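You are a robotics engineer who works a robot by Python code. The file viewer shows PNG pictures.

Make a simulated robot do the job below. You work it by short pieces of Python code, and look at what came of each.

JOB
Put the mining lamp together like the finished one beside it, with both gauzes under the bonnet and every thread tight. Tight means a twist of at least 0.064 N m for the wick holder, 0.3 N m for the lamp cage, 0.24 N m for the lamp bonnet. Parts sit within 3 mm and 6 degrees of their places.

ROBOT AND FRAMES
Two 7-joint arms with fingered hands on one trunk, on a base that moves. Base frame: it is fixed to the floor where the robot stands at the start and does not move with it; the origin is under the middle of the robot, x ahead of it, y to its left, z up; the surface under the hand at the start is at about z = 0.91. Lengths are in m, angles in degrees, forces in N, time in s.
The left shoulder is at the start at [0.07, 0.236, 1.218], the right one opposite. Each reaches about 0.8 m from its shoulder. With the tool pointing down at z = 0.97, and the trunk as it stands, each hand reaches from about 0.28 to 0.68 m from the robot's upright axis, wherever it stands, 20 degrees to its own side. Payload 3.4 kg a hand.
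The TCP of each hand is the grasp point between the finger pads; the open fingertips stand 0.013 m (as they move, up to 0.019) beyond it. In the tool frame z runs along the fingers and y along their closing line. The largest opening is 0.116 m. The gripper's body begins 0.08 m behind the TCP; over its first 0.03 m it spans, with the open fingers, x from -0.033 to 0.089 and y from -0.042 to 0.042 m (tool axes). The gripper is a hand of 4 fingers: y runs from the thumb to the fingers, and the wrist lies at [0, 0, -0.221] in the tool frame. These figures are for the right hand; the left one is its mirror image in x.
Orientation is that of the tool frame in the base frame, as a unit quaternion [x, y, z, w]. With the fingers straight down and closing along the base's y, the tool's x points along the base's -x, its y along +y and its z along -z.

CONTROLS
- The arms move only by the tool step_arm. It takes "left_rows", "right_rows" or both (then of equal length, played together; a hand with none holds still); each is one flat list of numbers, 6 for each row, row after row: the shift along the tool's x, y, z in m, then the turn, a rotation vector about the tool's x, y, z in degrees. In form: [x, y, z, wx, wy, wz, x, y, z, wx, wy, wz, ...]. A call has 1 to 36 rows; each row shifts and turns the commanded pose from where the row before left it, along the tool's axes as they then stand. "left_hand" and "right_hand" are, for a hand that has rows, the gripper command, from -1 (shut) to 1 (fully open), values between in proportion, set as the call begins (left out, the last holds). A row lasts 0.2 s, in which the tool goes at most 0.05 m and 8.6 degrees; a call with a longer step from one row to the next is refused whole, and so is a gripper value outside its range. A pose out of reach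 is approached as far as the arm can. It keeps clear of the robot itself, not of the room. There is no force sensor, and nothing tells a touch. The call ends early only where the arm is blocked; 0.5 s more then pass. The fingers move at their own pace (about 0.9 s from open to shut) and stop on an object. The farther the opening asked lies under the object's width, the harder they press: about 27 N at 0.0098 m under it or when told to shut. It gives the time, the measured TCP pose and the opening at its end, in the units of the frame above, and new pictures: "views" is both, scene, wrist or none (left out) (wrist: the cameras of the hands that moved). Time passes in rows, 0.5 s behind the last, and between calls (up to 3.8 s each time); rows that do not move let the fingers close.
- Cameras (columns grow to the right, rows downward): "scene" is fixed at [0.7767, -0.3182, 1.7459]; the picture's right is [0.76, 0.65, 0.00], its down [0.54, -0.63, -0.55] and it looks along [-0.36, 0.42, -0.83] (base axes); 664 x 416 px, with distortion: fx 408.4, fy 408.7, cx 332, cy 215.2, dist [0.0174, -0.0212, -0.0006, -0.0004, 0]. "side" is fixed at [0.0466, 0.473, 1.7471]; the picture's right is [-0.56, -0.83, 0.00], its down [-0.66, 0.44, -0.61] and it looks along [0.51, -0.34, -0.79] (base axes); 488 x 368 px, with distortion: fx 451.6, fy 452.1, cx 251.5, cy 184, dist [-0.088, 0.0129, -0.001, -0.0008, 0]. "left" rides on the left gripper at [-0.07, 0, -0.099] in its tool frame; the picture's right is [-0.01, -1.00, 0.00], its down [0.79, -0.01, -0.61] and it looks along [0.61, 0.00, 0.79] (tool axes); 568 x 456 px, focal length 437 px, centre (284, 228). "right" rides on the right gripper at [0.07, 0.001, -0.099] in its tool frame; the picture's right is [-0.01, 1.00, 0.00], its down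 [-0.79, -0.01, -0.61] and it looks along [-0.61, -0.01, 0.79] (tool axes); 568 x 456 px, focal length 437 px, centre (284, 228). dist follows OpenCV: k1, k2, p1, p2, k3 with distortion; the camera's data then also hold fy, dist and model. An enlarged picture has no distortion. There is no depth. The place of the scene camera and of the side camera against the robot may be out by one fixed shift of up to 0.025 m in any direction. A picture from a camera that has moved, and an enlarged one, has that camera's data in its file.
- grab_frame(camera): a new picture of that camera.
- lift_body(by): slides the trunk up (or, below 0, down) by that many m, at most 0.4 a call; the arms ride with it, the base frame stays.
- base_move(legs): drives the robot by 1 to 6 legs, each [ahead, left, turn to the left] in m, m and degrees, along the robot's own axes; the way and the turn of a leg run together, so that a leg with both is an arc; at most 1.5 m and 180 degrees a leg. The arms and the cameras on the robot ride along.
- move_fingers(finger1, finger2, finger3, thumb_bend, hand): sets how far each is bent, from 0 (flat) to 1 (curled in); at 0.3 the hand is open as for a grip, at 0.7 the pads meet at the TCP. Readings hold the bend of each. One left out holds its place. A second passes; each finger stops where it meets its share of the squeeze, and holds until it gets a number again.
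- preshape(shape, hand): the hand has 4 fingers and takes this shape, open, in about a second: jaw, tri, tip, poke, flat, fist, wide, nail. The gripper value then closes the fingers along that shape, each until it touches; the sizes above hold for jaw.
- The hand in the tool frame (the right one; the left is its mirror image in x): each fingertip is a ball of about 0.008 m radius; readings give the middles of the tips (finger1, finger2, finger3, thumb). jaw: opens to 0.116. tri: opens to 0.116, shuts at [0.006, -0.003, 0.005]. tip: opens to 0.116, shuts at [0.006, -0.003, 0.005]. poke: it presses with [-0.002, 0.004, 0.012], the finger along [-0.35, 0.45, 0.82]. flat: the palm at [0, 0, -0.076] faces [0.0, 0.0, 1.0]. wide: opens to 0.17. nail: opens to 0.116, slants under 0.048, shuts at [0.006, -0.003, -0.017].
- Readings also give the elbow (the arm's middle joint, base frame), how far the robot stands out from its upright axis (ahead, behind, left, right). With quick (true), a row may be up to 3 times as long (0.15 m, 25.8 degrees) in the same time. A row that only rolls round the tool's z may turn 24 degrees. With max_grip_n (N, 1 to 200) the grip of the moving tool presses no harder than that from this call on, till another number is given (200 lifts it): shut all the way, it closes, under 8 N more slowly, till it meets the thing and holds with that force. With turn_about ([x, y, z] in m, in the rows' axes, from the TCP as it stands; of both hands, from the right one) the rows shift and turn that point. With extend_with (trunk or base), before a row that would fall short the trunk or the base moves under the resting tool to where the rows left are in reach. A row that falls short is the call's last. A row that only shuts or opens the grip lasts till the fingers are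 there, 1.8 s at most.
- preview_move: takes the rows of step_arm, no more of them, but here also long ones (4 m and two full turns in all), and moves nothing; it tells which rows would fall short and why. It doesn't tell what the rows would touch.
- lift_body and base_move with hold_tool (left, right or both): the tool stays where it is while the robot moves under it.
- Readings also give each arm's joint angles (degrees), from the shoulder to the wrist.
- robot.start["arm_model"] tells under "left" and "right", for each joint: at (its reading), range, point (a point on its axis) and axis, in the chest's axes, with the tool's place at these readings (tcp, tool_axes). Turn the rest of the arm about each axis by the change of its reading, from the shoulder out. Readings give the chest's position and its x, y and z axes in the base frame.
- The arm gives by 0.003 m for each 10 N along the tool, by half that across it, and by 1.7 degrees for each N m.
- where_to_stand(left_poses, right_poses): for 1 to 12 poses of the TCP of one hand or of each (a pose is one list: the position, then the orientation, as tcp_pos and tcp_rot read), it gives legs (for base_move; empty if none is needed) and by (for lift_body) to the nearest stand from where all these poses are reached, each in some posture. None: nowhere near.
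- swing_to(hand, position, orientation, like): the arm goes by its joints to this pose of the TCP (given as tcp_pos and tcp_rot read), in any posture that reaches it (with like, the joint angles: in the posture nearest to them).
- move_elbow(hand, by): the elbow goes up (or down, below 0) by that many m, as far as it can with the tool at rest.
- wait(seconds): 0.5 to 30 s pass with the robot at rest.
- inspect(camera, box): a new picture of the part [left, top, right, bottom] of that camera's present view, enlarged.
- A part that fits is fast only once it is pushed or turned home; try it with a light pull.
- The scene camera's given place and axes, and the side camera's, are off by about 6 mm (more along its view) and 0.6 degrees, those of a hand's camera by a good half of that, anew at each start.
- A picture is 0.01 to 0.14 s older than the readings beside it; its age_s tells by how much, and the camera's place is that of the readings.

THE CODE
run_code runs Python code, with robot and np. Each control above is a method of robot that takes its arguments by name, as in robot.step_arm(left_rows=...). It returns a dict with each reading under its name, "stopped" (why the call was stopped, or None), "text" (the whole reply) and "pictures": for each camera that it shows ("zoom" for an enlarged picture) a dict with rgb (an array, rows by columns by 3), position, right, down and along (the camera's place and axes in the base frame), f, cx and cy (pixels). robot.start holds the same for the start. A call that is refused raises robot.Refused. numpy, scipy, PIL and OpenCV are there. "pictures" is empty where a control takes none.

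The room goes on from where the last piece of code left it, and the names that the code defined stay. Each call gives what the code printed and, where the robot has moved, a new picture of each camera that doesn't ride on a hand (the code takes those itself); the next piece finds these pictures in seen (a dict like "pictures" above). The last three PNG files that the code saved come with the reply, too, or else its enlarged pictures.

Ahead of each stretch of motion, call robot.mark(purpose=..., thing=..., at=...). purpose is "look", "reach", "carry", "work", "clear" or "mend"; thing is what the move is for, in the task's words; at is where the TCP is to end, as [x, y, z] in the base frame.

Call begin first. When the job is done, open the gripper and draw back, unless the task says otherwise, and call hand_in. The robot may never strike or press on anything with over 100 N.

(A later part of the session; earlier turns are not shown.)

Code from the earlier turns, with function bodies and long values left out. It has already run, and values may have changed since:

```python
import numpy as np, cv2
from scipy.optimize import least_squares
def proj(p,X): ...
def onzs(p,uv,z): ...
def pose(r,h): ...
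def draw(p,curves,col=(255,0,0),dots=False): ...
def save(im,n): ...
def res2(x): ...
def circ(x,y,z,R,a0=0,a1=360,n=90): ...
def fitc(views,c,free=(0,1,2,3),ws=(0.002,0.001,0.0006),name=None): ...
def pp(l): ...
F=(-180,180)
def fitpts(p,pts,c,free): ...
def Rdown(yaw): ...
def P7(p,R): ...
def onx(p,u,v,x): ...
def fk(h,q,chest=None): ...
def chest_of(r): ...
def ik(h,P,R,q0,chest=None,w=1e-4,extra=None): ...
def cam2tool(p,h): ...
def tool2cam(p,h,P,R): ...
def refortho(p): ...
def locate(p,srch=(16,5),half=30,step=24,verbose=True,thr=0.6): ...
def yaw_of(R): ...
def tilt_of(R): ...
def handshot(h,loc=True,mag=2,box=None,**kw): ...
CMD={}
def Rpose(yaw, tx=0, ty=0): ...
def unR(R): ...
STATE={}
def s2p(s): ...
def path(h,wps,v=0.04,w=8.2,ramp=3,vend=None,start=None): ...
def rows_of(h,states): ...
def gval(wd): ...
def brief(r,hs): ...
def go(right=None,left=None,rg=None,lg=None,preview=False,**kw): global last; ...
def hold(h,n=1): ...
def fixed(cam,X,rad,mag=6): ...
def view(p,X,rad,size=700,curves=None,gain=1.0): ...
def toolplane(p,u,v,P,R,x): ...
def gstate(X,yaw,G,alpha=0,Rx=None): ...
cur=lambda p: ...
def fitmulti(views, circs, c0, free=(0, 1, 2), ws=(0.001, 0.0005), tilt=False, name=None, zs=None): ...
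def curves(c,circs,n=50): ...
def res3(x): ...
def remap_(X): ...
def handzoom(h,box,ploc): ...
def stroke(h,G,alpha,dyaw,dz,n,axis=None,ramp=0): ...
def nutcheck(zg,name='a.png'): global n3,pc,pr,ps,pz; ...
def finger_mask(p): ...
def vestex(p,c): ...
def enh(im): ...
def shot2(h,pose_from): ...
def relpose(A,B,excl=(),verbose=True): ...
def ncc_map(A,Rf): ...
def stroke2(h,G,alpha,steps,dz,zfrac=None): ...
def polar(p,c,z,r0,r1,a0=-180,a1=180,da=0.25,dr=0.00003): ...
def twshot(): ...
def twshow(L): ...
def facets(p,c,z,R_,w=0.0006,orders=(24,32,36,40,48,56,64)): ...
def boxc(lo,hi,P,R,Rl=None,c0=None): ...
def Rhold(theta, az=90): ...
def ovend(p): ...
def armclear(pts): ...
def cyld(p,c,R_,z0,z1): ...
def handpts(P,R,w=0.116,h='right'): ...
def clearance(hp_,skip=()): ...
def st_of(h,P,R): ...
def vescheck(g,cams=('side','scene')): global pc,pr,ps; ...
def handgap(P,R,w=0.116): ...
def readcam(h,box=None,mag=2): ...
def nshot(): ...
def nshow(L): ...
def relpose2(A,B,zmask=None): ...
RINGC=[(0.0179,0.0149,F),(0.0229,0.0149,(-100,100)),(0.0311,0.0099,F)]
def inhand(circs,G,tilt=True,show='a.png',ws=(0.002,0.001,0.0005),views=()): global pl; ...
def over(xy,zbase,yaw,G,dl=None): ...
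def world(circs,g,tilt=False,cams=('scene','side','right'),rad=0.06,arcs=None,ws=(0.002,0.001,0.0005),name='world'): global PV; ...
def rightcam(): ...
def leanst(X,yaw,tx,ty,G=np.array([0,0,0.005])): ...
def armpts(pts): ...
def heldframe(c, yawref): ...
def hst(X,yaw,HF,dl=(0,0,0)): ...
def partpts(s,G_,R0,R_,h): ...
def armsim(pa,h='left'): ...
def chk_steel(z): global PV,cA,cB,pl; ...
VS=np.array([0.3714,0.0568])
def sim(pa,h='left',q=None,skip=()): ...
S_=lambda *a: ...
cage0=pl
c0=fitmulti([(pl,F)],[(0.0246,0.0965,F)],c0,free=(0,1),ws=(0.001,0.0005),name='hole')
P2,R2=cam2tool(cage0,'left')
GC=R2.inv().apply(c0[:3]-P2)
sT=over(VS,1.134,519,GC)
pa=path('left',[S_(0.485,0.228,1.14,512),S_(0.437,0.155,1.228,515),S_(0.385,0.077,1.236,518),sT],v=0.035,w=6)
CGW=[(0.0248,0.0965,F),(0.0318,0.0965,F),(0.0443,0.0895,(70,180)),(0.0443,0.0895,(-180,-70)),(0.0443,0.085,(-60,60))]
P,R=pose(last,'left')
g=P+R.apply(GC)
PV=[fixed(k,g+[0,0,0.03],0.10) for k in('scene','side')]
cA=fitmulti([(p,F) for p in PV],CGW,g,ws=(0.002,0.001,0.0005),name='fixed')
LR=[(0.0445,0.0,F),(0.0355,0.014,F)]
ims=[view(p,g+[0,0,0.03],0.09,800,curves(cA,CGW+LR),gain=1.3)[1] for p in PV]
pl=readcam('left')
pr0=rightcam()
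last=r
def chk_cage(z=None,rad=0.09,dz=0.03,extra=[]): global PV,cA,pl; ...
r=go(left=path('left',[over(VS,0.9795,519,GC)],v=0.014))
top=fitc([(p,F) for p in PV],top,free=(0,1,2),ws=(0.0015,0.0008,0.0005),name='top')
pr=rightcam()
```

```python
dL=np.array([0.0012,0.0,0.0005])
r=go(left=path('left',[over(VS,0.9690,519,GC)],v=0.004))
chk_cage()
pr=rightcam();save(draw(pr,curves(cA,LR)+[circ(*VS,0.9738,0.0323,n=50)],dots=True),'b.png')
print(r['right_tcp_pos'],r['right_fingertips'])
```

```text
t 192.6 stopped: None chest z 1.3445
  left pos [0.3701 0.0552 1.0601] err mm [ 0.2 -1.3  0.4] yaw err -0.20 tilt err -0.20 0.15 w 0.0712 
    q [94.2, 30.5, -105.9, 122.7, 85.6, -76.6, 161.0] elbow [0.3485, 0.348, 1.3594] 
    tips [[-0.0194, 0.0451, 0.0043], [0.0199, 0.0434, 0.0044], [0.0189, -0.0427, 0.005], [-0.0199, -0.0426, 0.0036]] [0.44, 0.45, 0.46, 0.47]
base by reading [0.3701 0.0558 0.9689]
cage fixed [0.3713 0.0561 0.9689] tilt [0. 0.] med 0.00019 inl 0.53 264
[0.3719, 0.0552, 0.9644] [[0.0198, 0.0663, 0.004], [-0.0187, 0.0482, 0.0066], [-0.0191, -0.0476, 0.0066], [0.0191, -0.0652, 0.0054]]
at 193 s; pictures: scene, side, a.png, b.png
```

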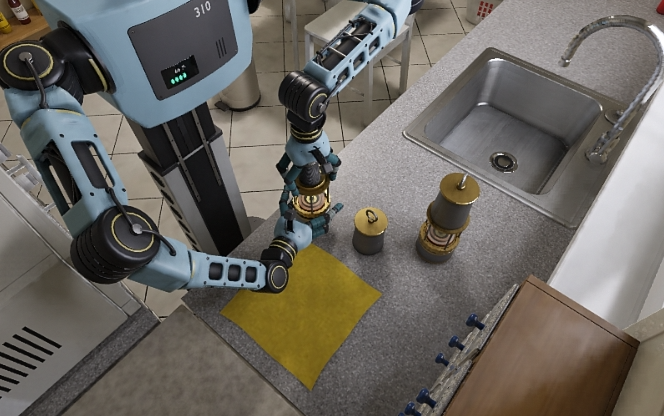

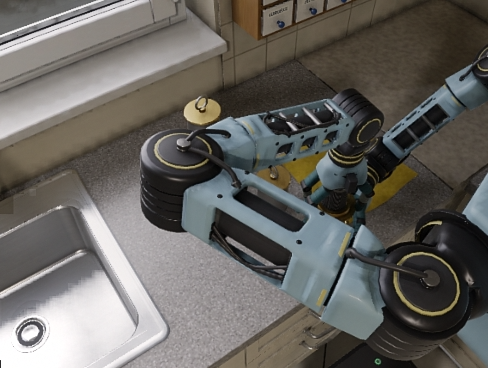

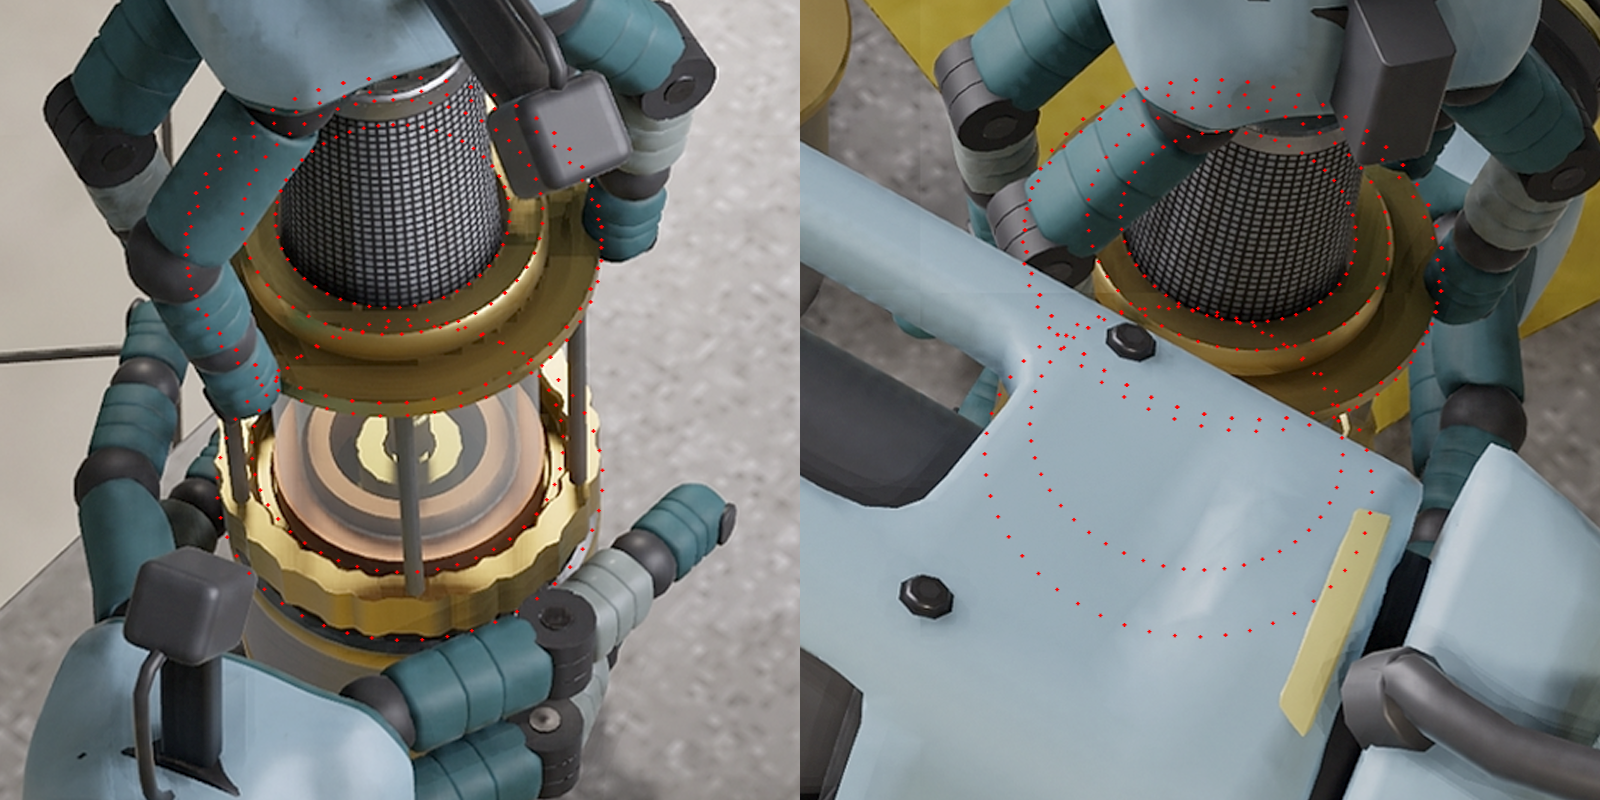

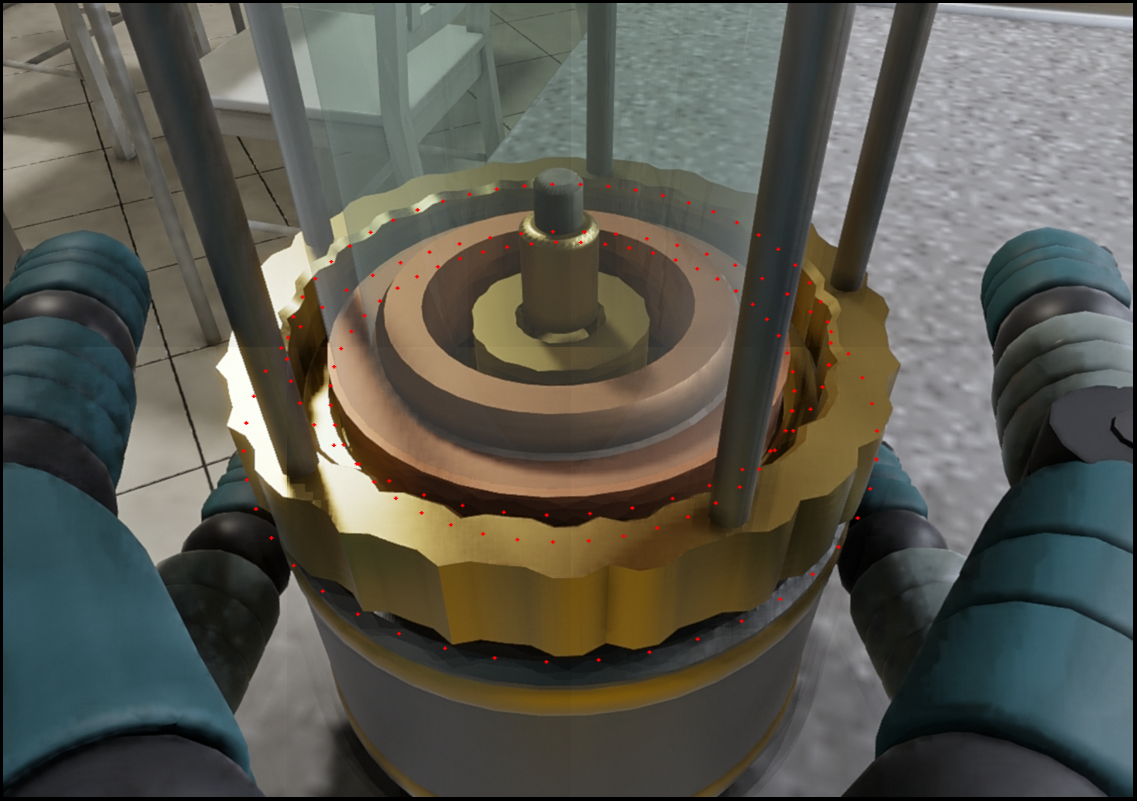

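```python
prA=pr
r=go(left=path('left',[over(VS+[0,0.0003],0.9658,519,GC)],v=0.002))
chk_cage()
pr=rightcam();save(draw(pr,curves(cA,LR),dots=True),'b.png')
def flowshift(A,B,pts,z,win=41):
    a,b=[cv2.cvtColor(p['rgb'],cv2.COLOR_RGB2GRAY) for p in(A,B)]
    p0=np.float32(pts);p1,st_,_=cv2.calcOpticalFlowPyrLK(a,b,p0,None,winSize=(win,win),maxLevel=3)
    W=onzs(A,p0+0.5,z)
    s=least_squares(lambda d:(proj(A,W+d)-(p1+0.5)).ravel(),np.zeros(3),loss='cauchy',f_scale=0.5,x_scale=0.001)
    print('shift mm',s.x*1e3,'res',np.round(s.fun.reshape(-1,2),1).tolist());return s.x
flowshift(prA,pr,[(440,566),(608,566),(728,525),(850,290),(600,172),(222,368),(345,533),(800,497),(890,395)],0.983)
print(r['right_tcp_pos'],r['right_fingertips'])
```

```text
t 194.1 stopped: None chest z 1.3445
  left pos [0.3712 0.0574 1.058 ] err mm [1.3 0.6 1.5] yaw err -0.20 tilt err -0.20 0.15 w 0.0712 
    q [93.9, 30.5, -106.1, 122.6, 85.2, -76.4, 161.0] elbow [0.3497, 0.3517, 1.3533] 
    tips [[-0.0194, 0.0451, 0.0043], [0.0199, 0.0434, 0.0044], [0.0189, -0.0427, 0.005], [-0.0199, -0.0426, 0.0036]] [0.44, 0.45, 0.46, 0.47]
base by reading [0.3712 0.058  0.9668]
cage fixed [0.3713 0.0567 0.9665] tilt [0. 0.] med 0.00016 inl 0.59 256
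shift mm [ 0.0896  0.5482 -2.4959] res [[0.1, 0.0], [-4.0, -1.9], [-1.3, -0.1], [-0.1, -0.3], [0.3, 8.7], [-0.0, 0.6], [-0.1, -0.0], [0.5, 0.2], [-3.7, 11.9]]
[0.3719, 0.0552, 0.9644] [[0.0198, 0.0663, 0.004], [-0.0187, 0.0482, 0.0066], [-0.0191, -0.0476, 0.0066], [0.0191, -0.0652, 0.0054]]
at 194 s; pictures: scene, side, a.png, b.png
```

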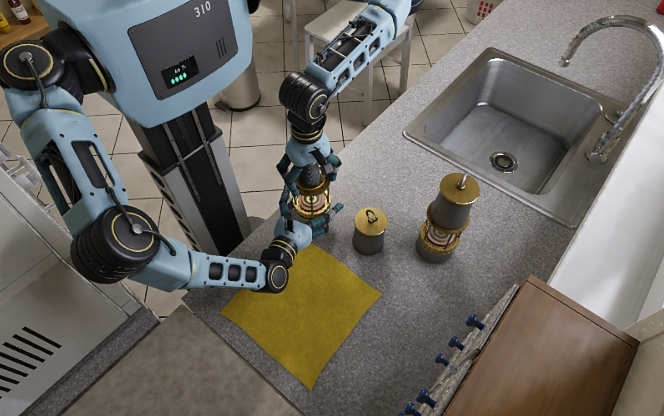

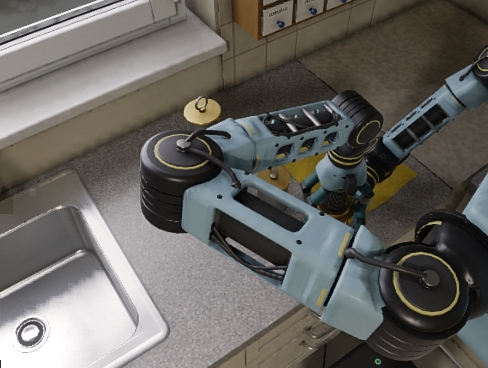

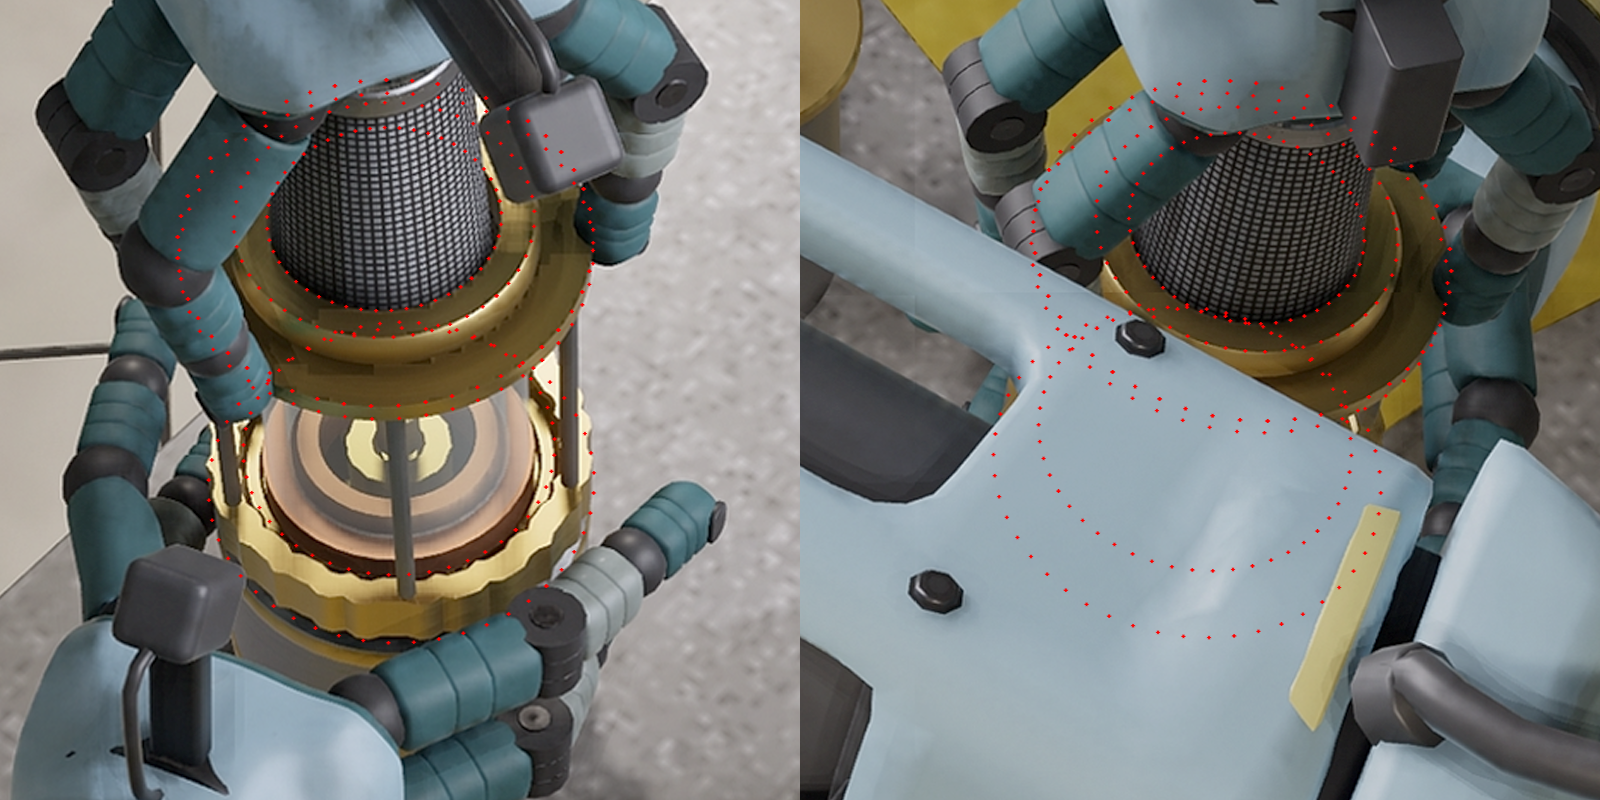

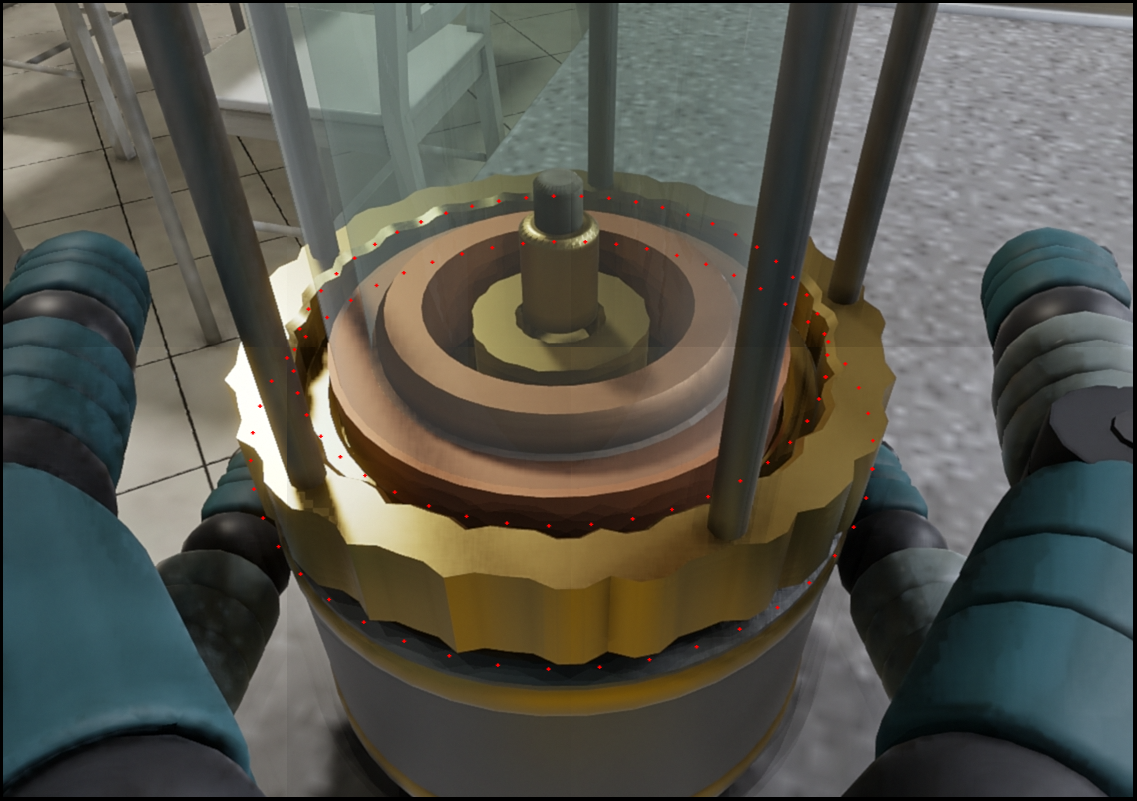

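```python
robot.mark(purpose='work',thing='lamp cage',at=[float(VS[0]),float(VS[1]),1.053])
prA=pr
G0=np.array([0,0,0.0912])
r=go(left=stroke2('left',G0,0,-np.array([5,10,14,14,14,14,14,14,14,14,11,6.]),-0.0015),quick=True)
chk_cage()
pr=rightcam();save(draw(pr,curves(cA,LR),dots=True),'b.png')
flowshift(prA,pr,[(443,578),(610,578),(730,535),(848,302),(600,183),(228,378),(348,543),(797,510)],0.980)
print(r['right_tcp_pos'],r['right_tcp_rot'],r['right_fingertips'])
```

```text
t 197.1 stopped: None chest z 1.3485
  left pos [0.3701 0.0564 1.057 ] err mm [ 0.2 -0.4  2. ] yaw err -0.41 tilt err 0.11 0.01 w 0.0716 
    q [96.8, 29.5, -109.3, 122.7, 86.1, -73.5, 17.6] elbow [0.3521, 0.3472, 1.3692] 
    tips [[-0.0194, 0.0451, 0.0043], [0.0199, 0.0434, 0.0044], [0.0188, -0.0444, 0.005], [-0.0177, -0.0441, 0.0033]] [0.45, 0.45, 0.46, 0.46]
base by reading [0.3702 0.056  0.9658]
cage fixed [0.3699 0.0557 0.9659] tilt [0. 0.] med 0.00026 inl 0.44 243
shift mm [-0.8762 -0.7327 -0.4159] res [[-18.8, -4.7], [-42.2, 22.7], [0.5, 1.3], [-0.3, -0.1], [-0.8, -1.4], [0.6, 21.1], [-0.1, 8.3], [-30.6, 25.5]]
[0.3714, 0.0547, 0.9643] [0.444, 0.611, 0.385, -0.531] [[0.0198, 0.0663, 0.004], [-0.019, 0.047, 0.0074], [-0.0196, -0.0494, 0.0074], [0.0191, -0.0652, 0.0054]]
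at 197 s; pictures: scene, side, a.png, b.png
```

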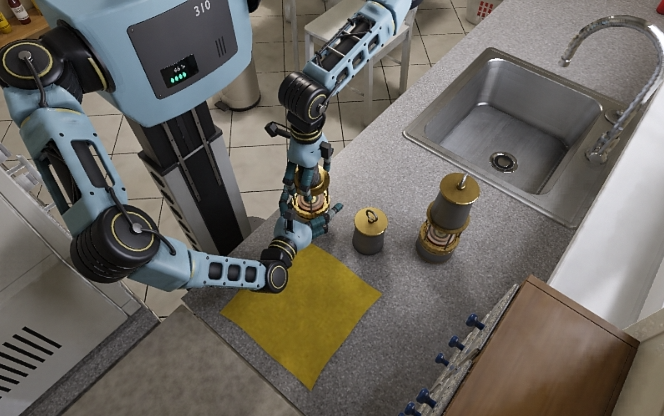

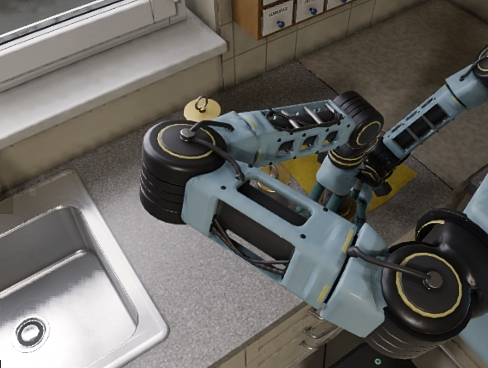

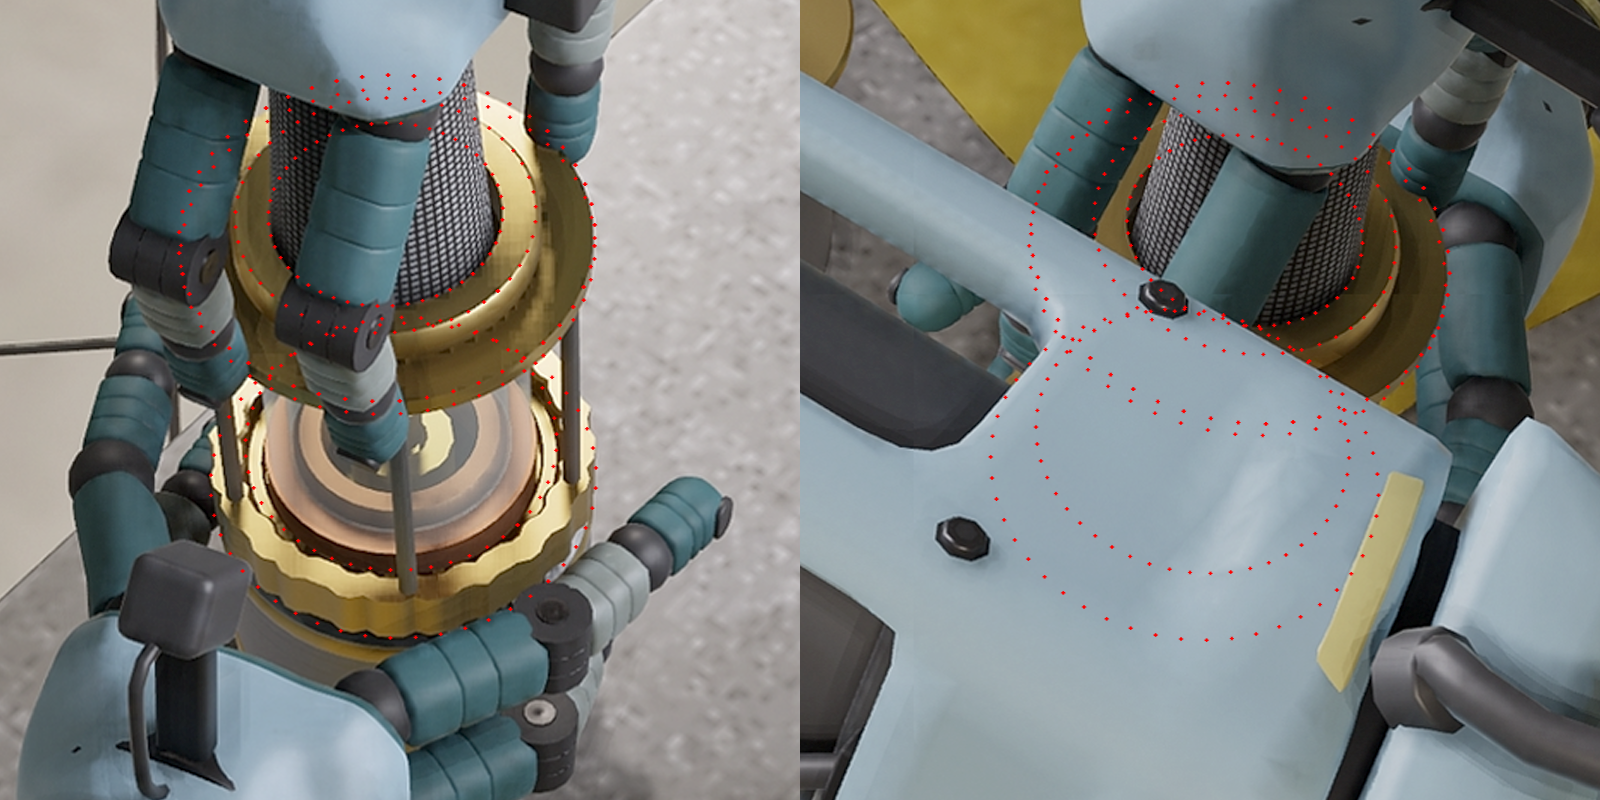

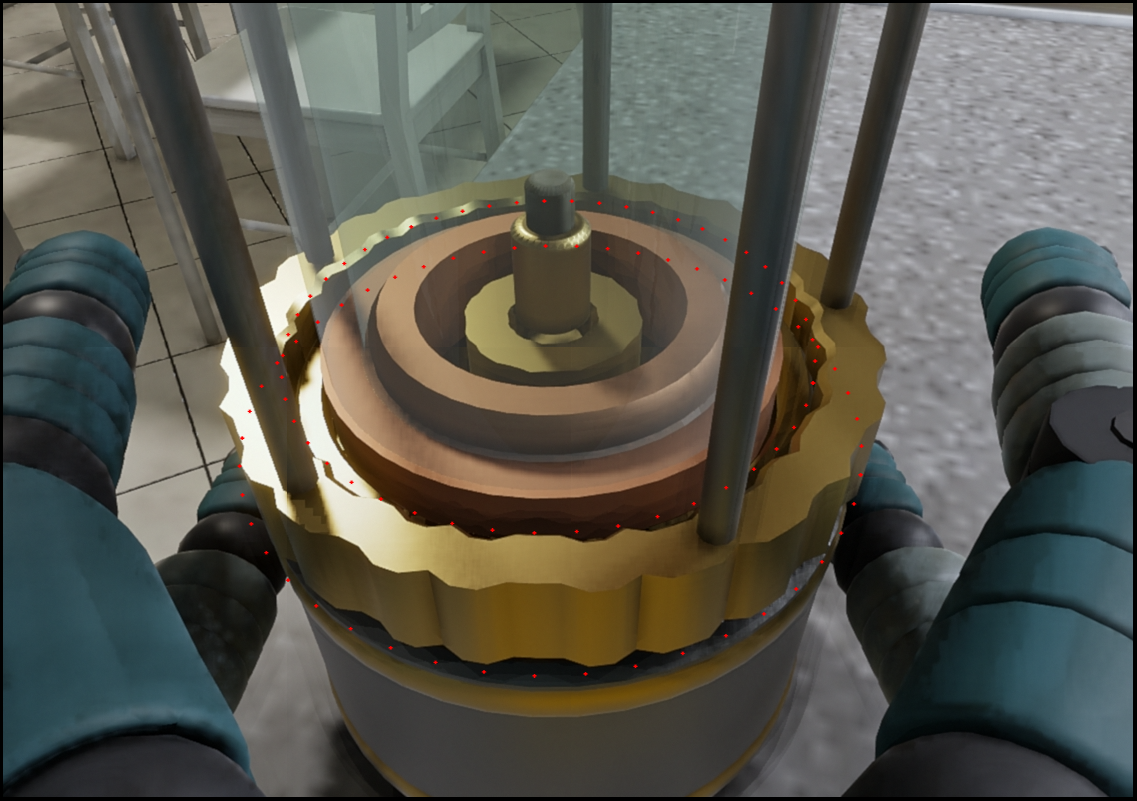

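```python
def sstroke(total,dz,dxy=(0,0),step=14.,G=G0):
    n=int(np.ceil((total+ (step*1.5))/step));k=np.arange(n)+0.5
    sp=np.minimum(1,np.minimum(k/2.2+0.15,(n-k)/2.2+0.15));u=np.cumsum(sp)/sp.sum()
    P,R=CMD['left'];A=P+R.apply(G);y0=STATE['left'][3]
    return [gstate(A+np.r_[np.array(dxy)*min(1,2*t),dz*t],y0-total*t,G,0) for t in u]
def pillars(p,c,phi,z=None):
    z=c[2]+0.014
    return [np.array([[c[0]+0.0405*np.cos(a),c[1]+0.0405*np.sin(a),z]]) for a in np.radians(phi+72*np.arange(5))]
def ves_right(p,show=None):
    # copper ring's circles give the vessel's place in the right camera
    return fitmulti([(p,F)],[(0.0179,0.0149,F)],np.r_[VS,0.970],free=(0,1),ws=(0.002,0.001,0.0004),name='ves')
print(RINGC);ves_right(prA);ves_right(pr)
prA=pr
r=go(left=sstroke(180,-0.0005,(0.0008,0.0005)),quick=True)
chk_cage()
pr=rightcam();save(draw(pr,curves(cA,LR),dots=True),'b.png');ves_right(pr)
print(r['right_tcp_pos'],r['right_tcp_rot'],r['right_fingertips'])
```

```text
[(0.0179, 0.0149, (-180, 180)), (0.0229, 0.0149, (-100, 100)), (0.0311, 0.0099, (-180, 180))]
ves [0.371 0.057 0.97 ] tilt [0. 0.] med 0.00007 inl 0.96 67
ves [0.3701 0.0565 0.97  ] tilt [0. 0.] med 0.00008 inl 0.97 68
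t 200.9 stopped: None chest z 1.3497
  left pos [0.3704 0.0559 1.0571] err mm [-0.3 -1.4  2.6] yaw err 0.06 tilt err -0.23 -0.03 w 0.072 
    q [98.9, 28.8, -111.7, 122.4, 87.4, -71.1, -162.4] elbow [0.3515, 0.3441, 1.376] 
    tips [[-0.0194, 0.0451, 0.0043], [0.0199, 0.0434, 0.0044], [0.0194, -0.0428, 0.0047], [-0.0193, -0.0436, 0.0049]] [0.45, 0.45, 0.46, 0.45]
base by reading [0.3701 0.0563 0.9659]
cage fixed [0.3702 0.0563 0.9651] tilt [0. 0.] med 0.00028 inl 0.40 220
ves [0.3702 0.0567 0.97  ] tilt [0. 0.] med 0.00004 inl 0.96 56
[0.3715, 0.055, 0.9645] [0.444, 0.61, 0.386, -0.531] [[0.0198, 0.0663, 0.004], [-0.019, 0.047, 0.0074], [-0.0196, -0.0494, 0.0074], [0.0191, -0.0652, 0.0054]]
at 201 s; pictures: scene, side, a.png, b.png
```

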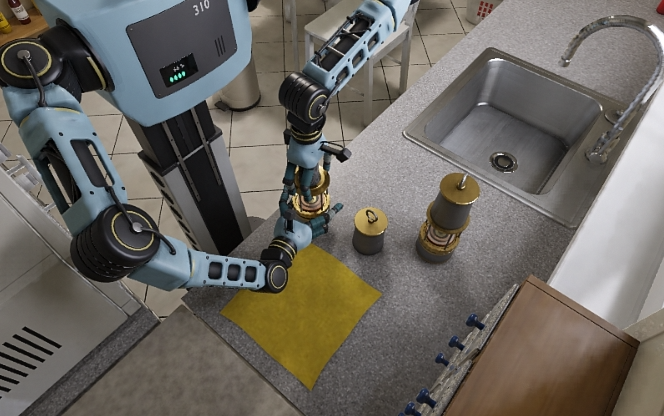

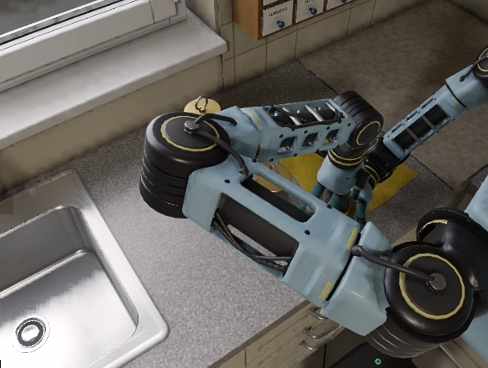

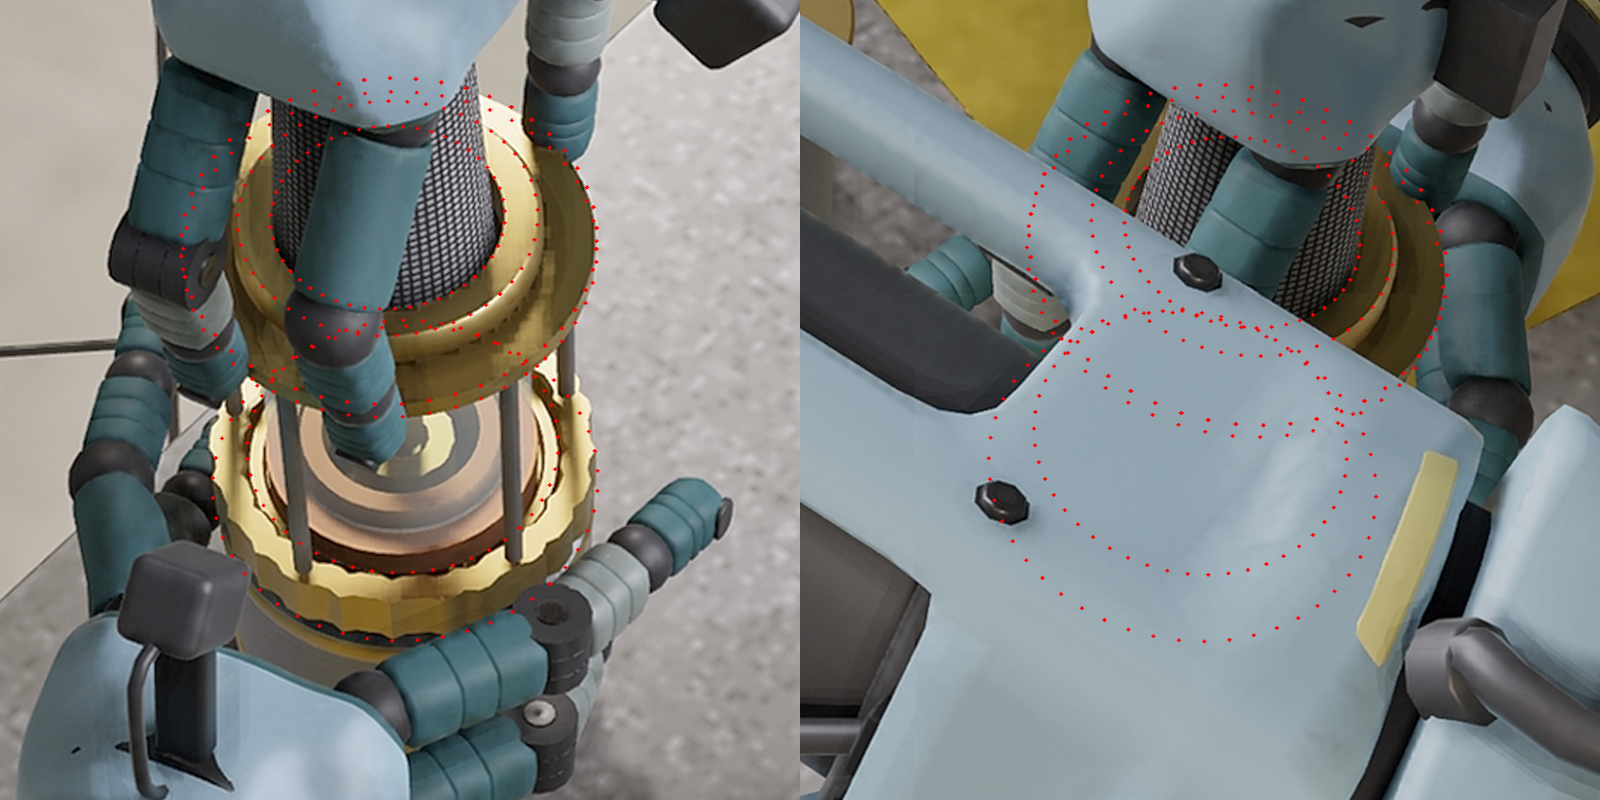

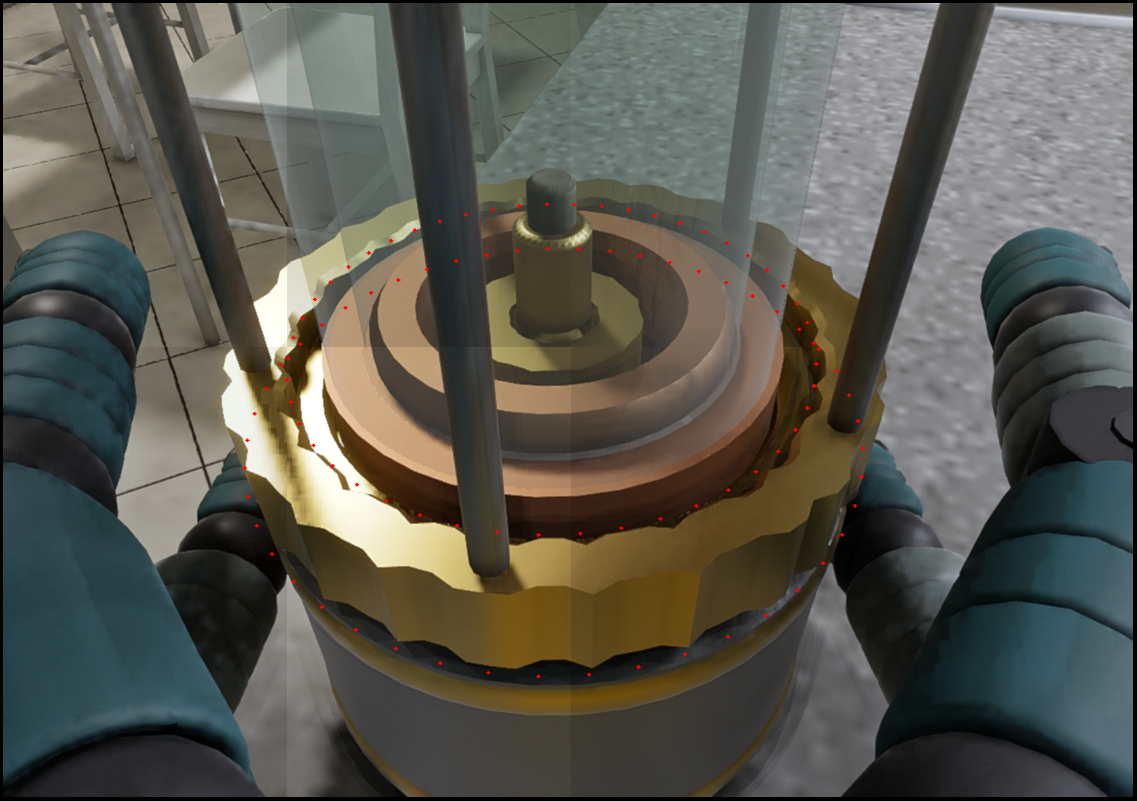

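```python
gaps=[handgap(*s2p(S_(*STATE['left'][:2],1.054,y)),0.094) for y in range(190,530,10)];print(min(gaps),gaps)
def rewind(zc,yaw=519,xy=None,w=0.094,step=23.5):
    s0=STATE['left'].copy();tot=yaw-s0[3];n=int(np.ceil(tot/step+1.3));k=np.arange(n)+0.5
    sp=np.minimum(1,np.minimum(k/1.8+0.15,(n-k)/1.8+0.15));u=np.cumsum(sp)/sp.sum()
    s1=np.r_[s0[:2] if xy is None else xy,zc,yaw,0,0]
    a=s0.copy();a[2]+=0.5*(zc-s0[2]);b=s0.copy();b[2]=zc
    return go(left=[a,b]+[b+(s1-b)*t for t in u],lg=gval(w),quick=True)
assert min(gaps)>0.004
r=rewind(1.0560)
pl=readcam('left');P,R=pose(last,'left')
chk_cage(z=0.9651)
```

```text
0.012 [np.float64(0.014), np.float64(0.018), np.float64(0.013), np.float64(0.012), np.float64(0.015), np.float64(0.021), np.float64(0.03), np.float64(0.039), np.float64(0.041), np.float64(0.042), np.float64(0.042), np.float64(0.041), np.float64(0.04), np.float64(0.037), np.float64(0.028), np.float64(0.019), np.float64(0.014), np.float64(0.012), np.float64(0.014), np.float64(0.018), np.float64(0.013), np.float64(0.012), np.float64(0.015), np.float64(0.021), np.float64(0.03), np.float64(0.039), np.float64(0.041), np.float64(0.042), np.float64(0.042), np.float64(0.041), np.float64(0.04), np.float64(0.037), np.float64(0.028), np.float64(0.019)]
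t 205.7 stopped: None chest z 1.3456
  left pos [0.3711 0.0551 1.0572] err mm [ 0.4 -2.2  1.2] yaw err 0.02 tilt err -0.15 -0.20 w 0.0955 
    q [94.1, 30.4, -106.5, 122.5, 85.3, -75.9, 161.2] elbow [0.3496, 0.349, 1.358] 
    tips [[-0.0189, 0.0555, 0.0058], [0.0189, 0.0549, 0.005], [0.0187, -0.0554, 0.0053], [-0.0199, -0.0548, 0.0054]] [0.37, 0.37, 0.37, 0.37]
base by reading [0.3712 0.0551 0.966 ]
cage fixed [0.37   0.0562 0.9651] tilt [0. 0.] med 0.00022 inl 0.47 280
at 206 s; pictures: scene, side, a.png
```

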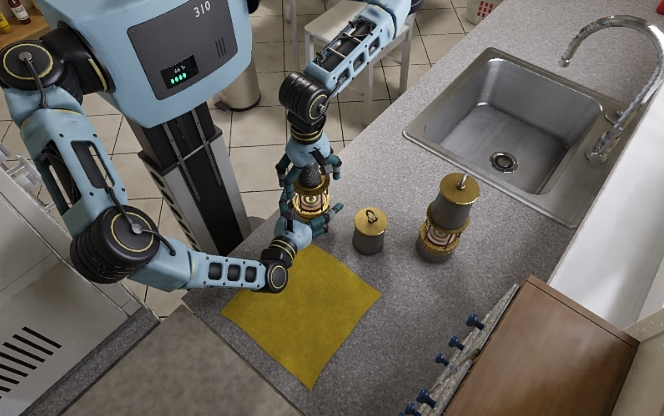

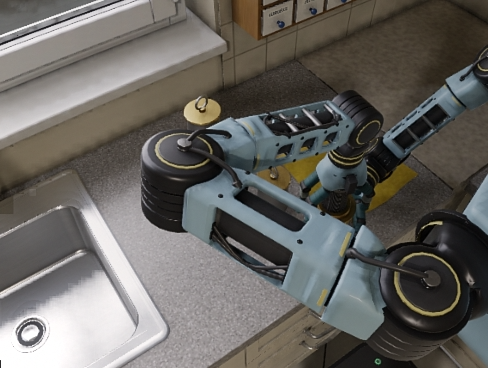

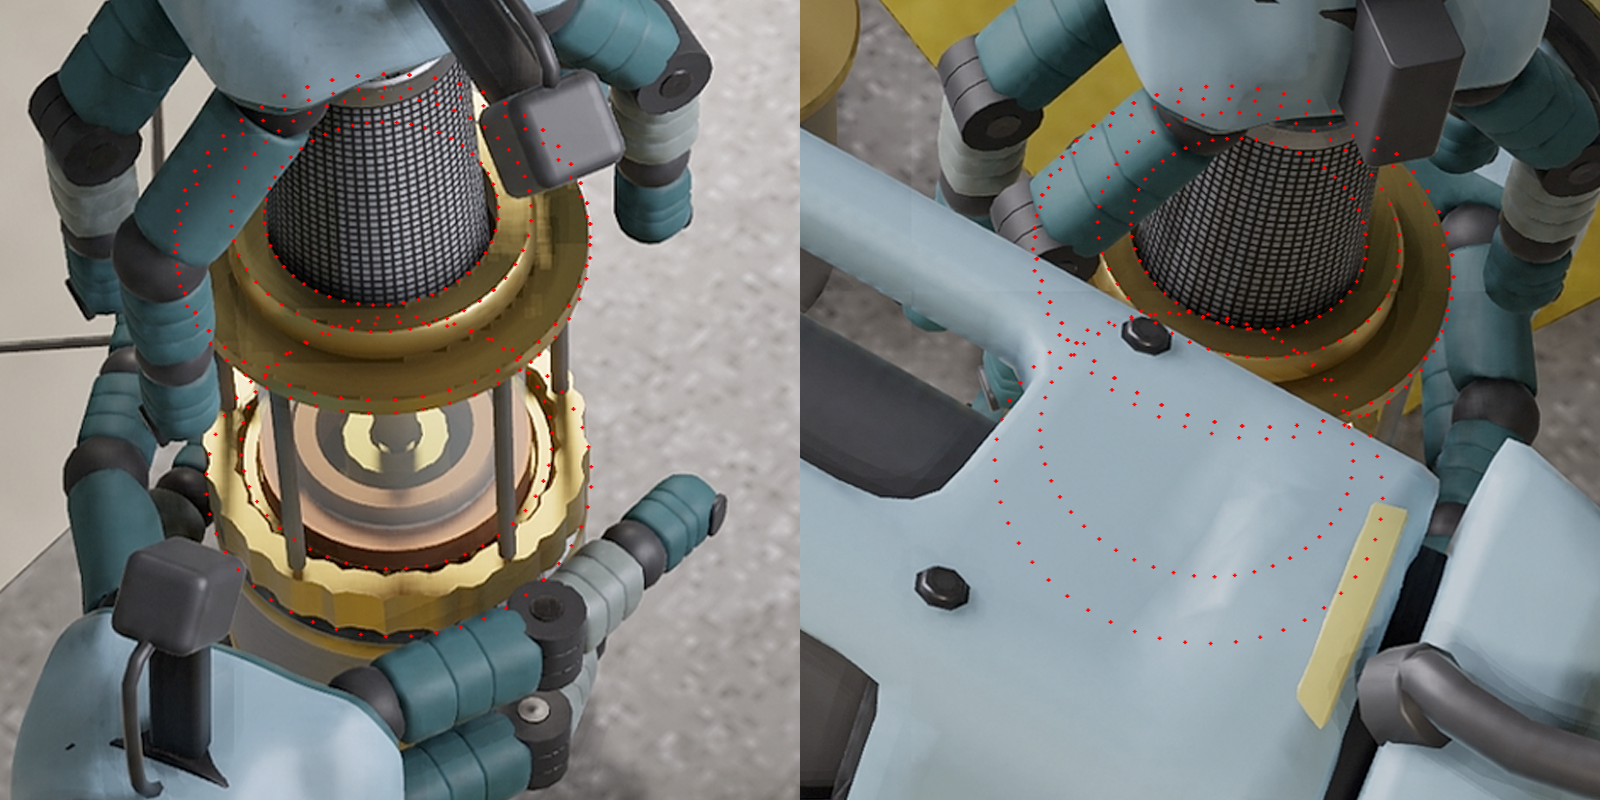

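```python
r=go(left=hold('left',3)+sstroke(324,-0.0019),lg=-1,quick=True)
chk_cage(z=0.9637)
pr=rightcam();save(draw(pr,curves(cA,LR),dots=True),'b.png');ves_right(pr)
print(r['right_tcp_pos'],r['right_tcp_rot'],r['right_fingertips'])
```

```text
t 212.5 stopped: None chest z 1.3478
  left pos [0.3709 0.056  1.055 ] err mm [ 0.2 -1.3  0.9] yaw err -0.18 tilt err -0.10 -0.13 w 0.0705 
    q [99.1, 28.8, -111.9, 122.4, 87.3, -70.8, -162.7] elbow [0.3509, 0.3421, 1.3793] 
    tips [[-0.0186, 0.0452, 0.0053], [0.0196, 0.0444, 0.0051], [0.0194, -0.0424, 0.0053], [-0.0192, -0.0421, 0.0035]] [0.45, 0.44, 0.46, 0.47]
base by reading [0.3708 0.0563 0.9638]
cage fixed [0.3701 0.0568 0.964 ] tilt [0. 0.] med 0.00027 inl 0.40 222
ves [0.3701 0.0569 0.97  ] tilt [0. 0.] med 0.00005 inl 0.97 68
[0.3715, 0.0553, 0.9644] [0.445, 0.61, 0.386, -0.531] [[0.0198, 0.0663, 0.004], [-0.019, 0.047, 0.0074], [-0.0196, -0.0494, 0.0074], [0.0191, -0.0652, 0.0054]]
at 213 s; pictures: scene, side, a.png, b.png
```

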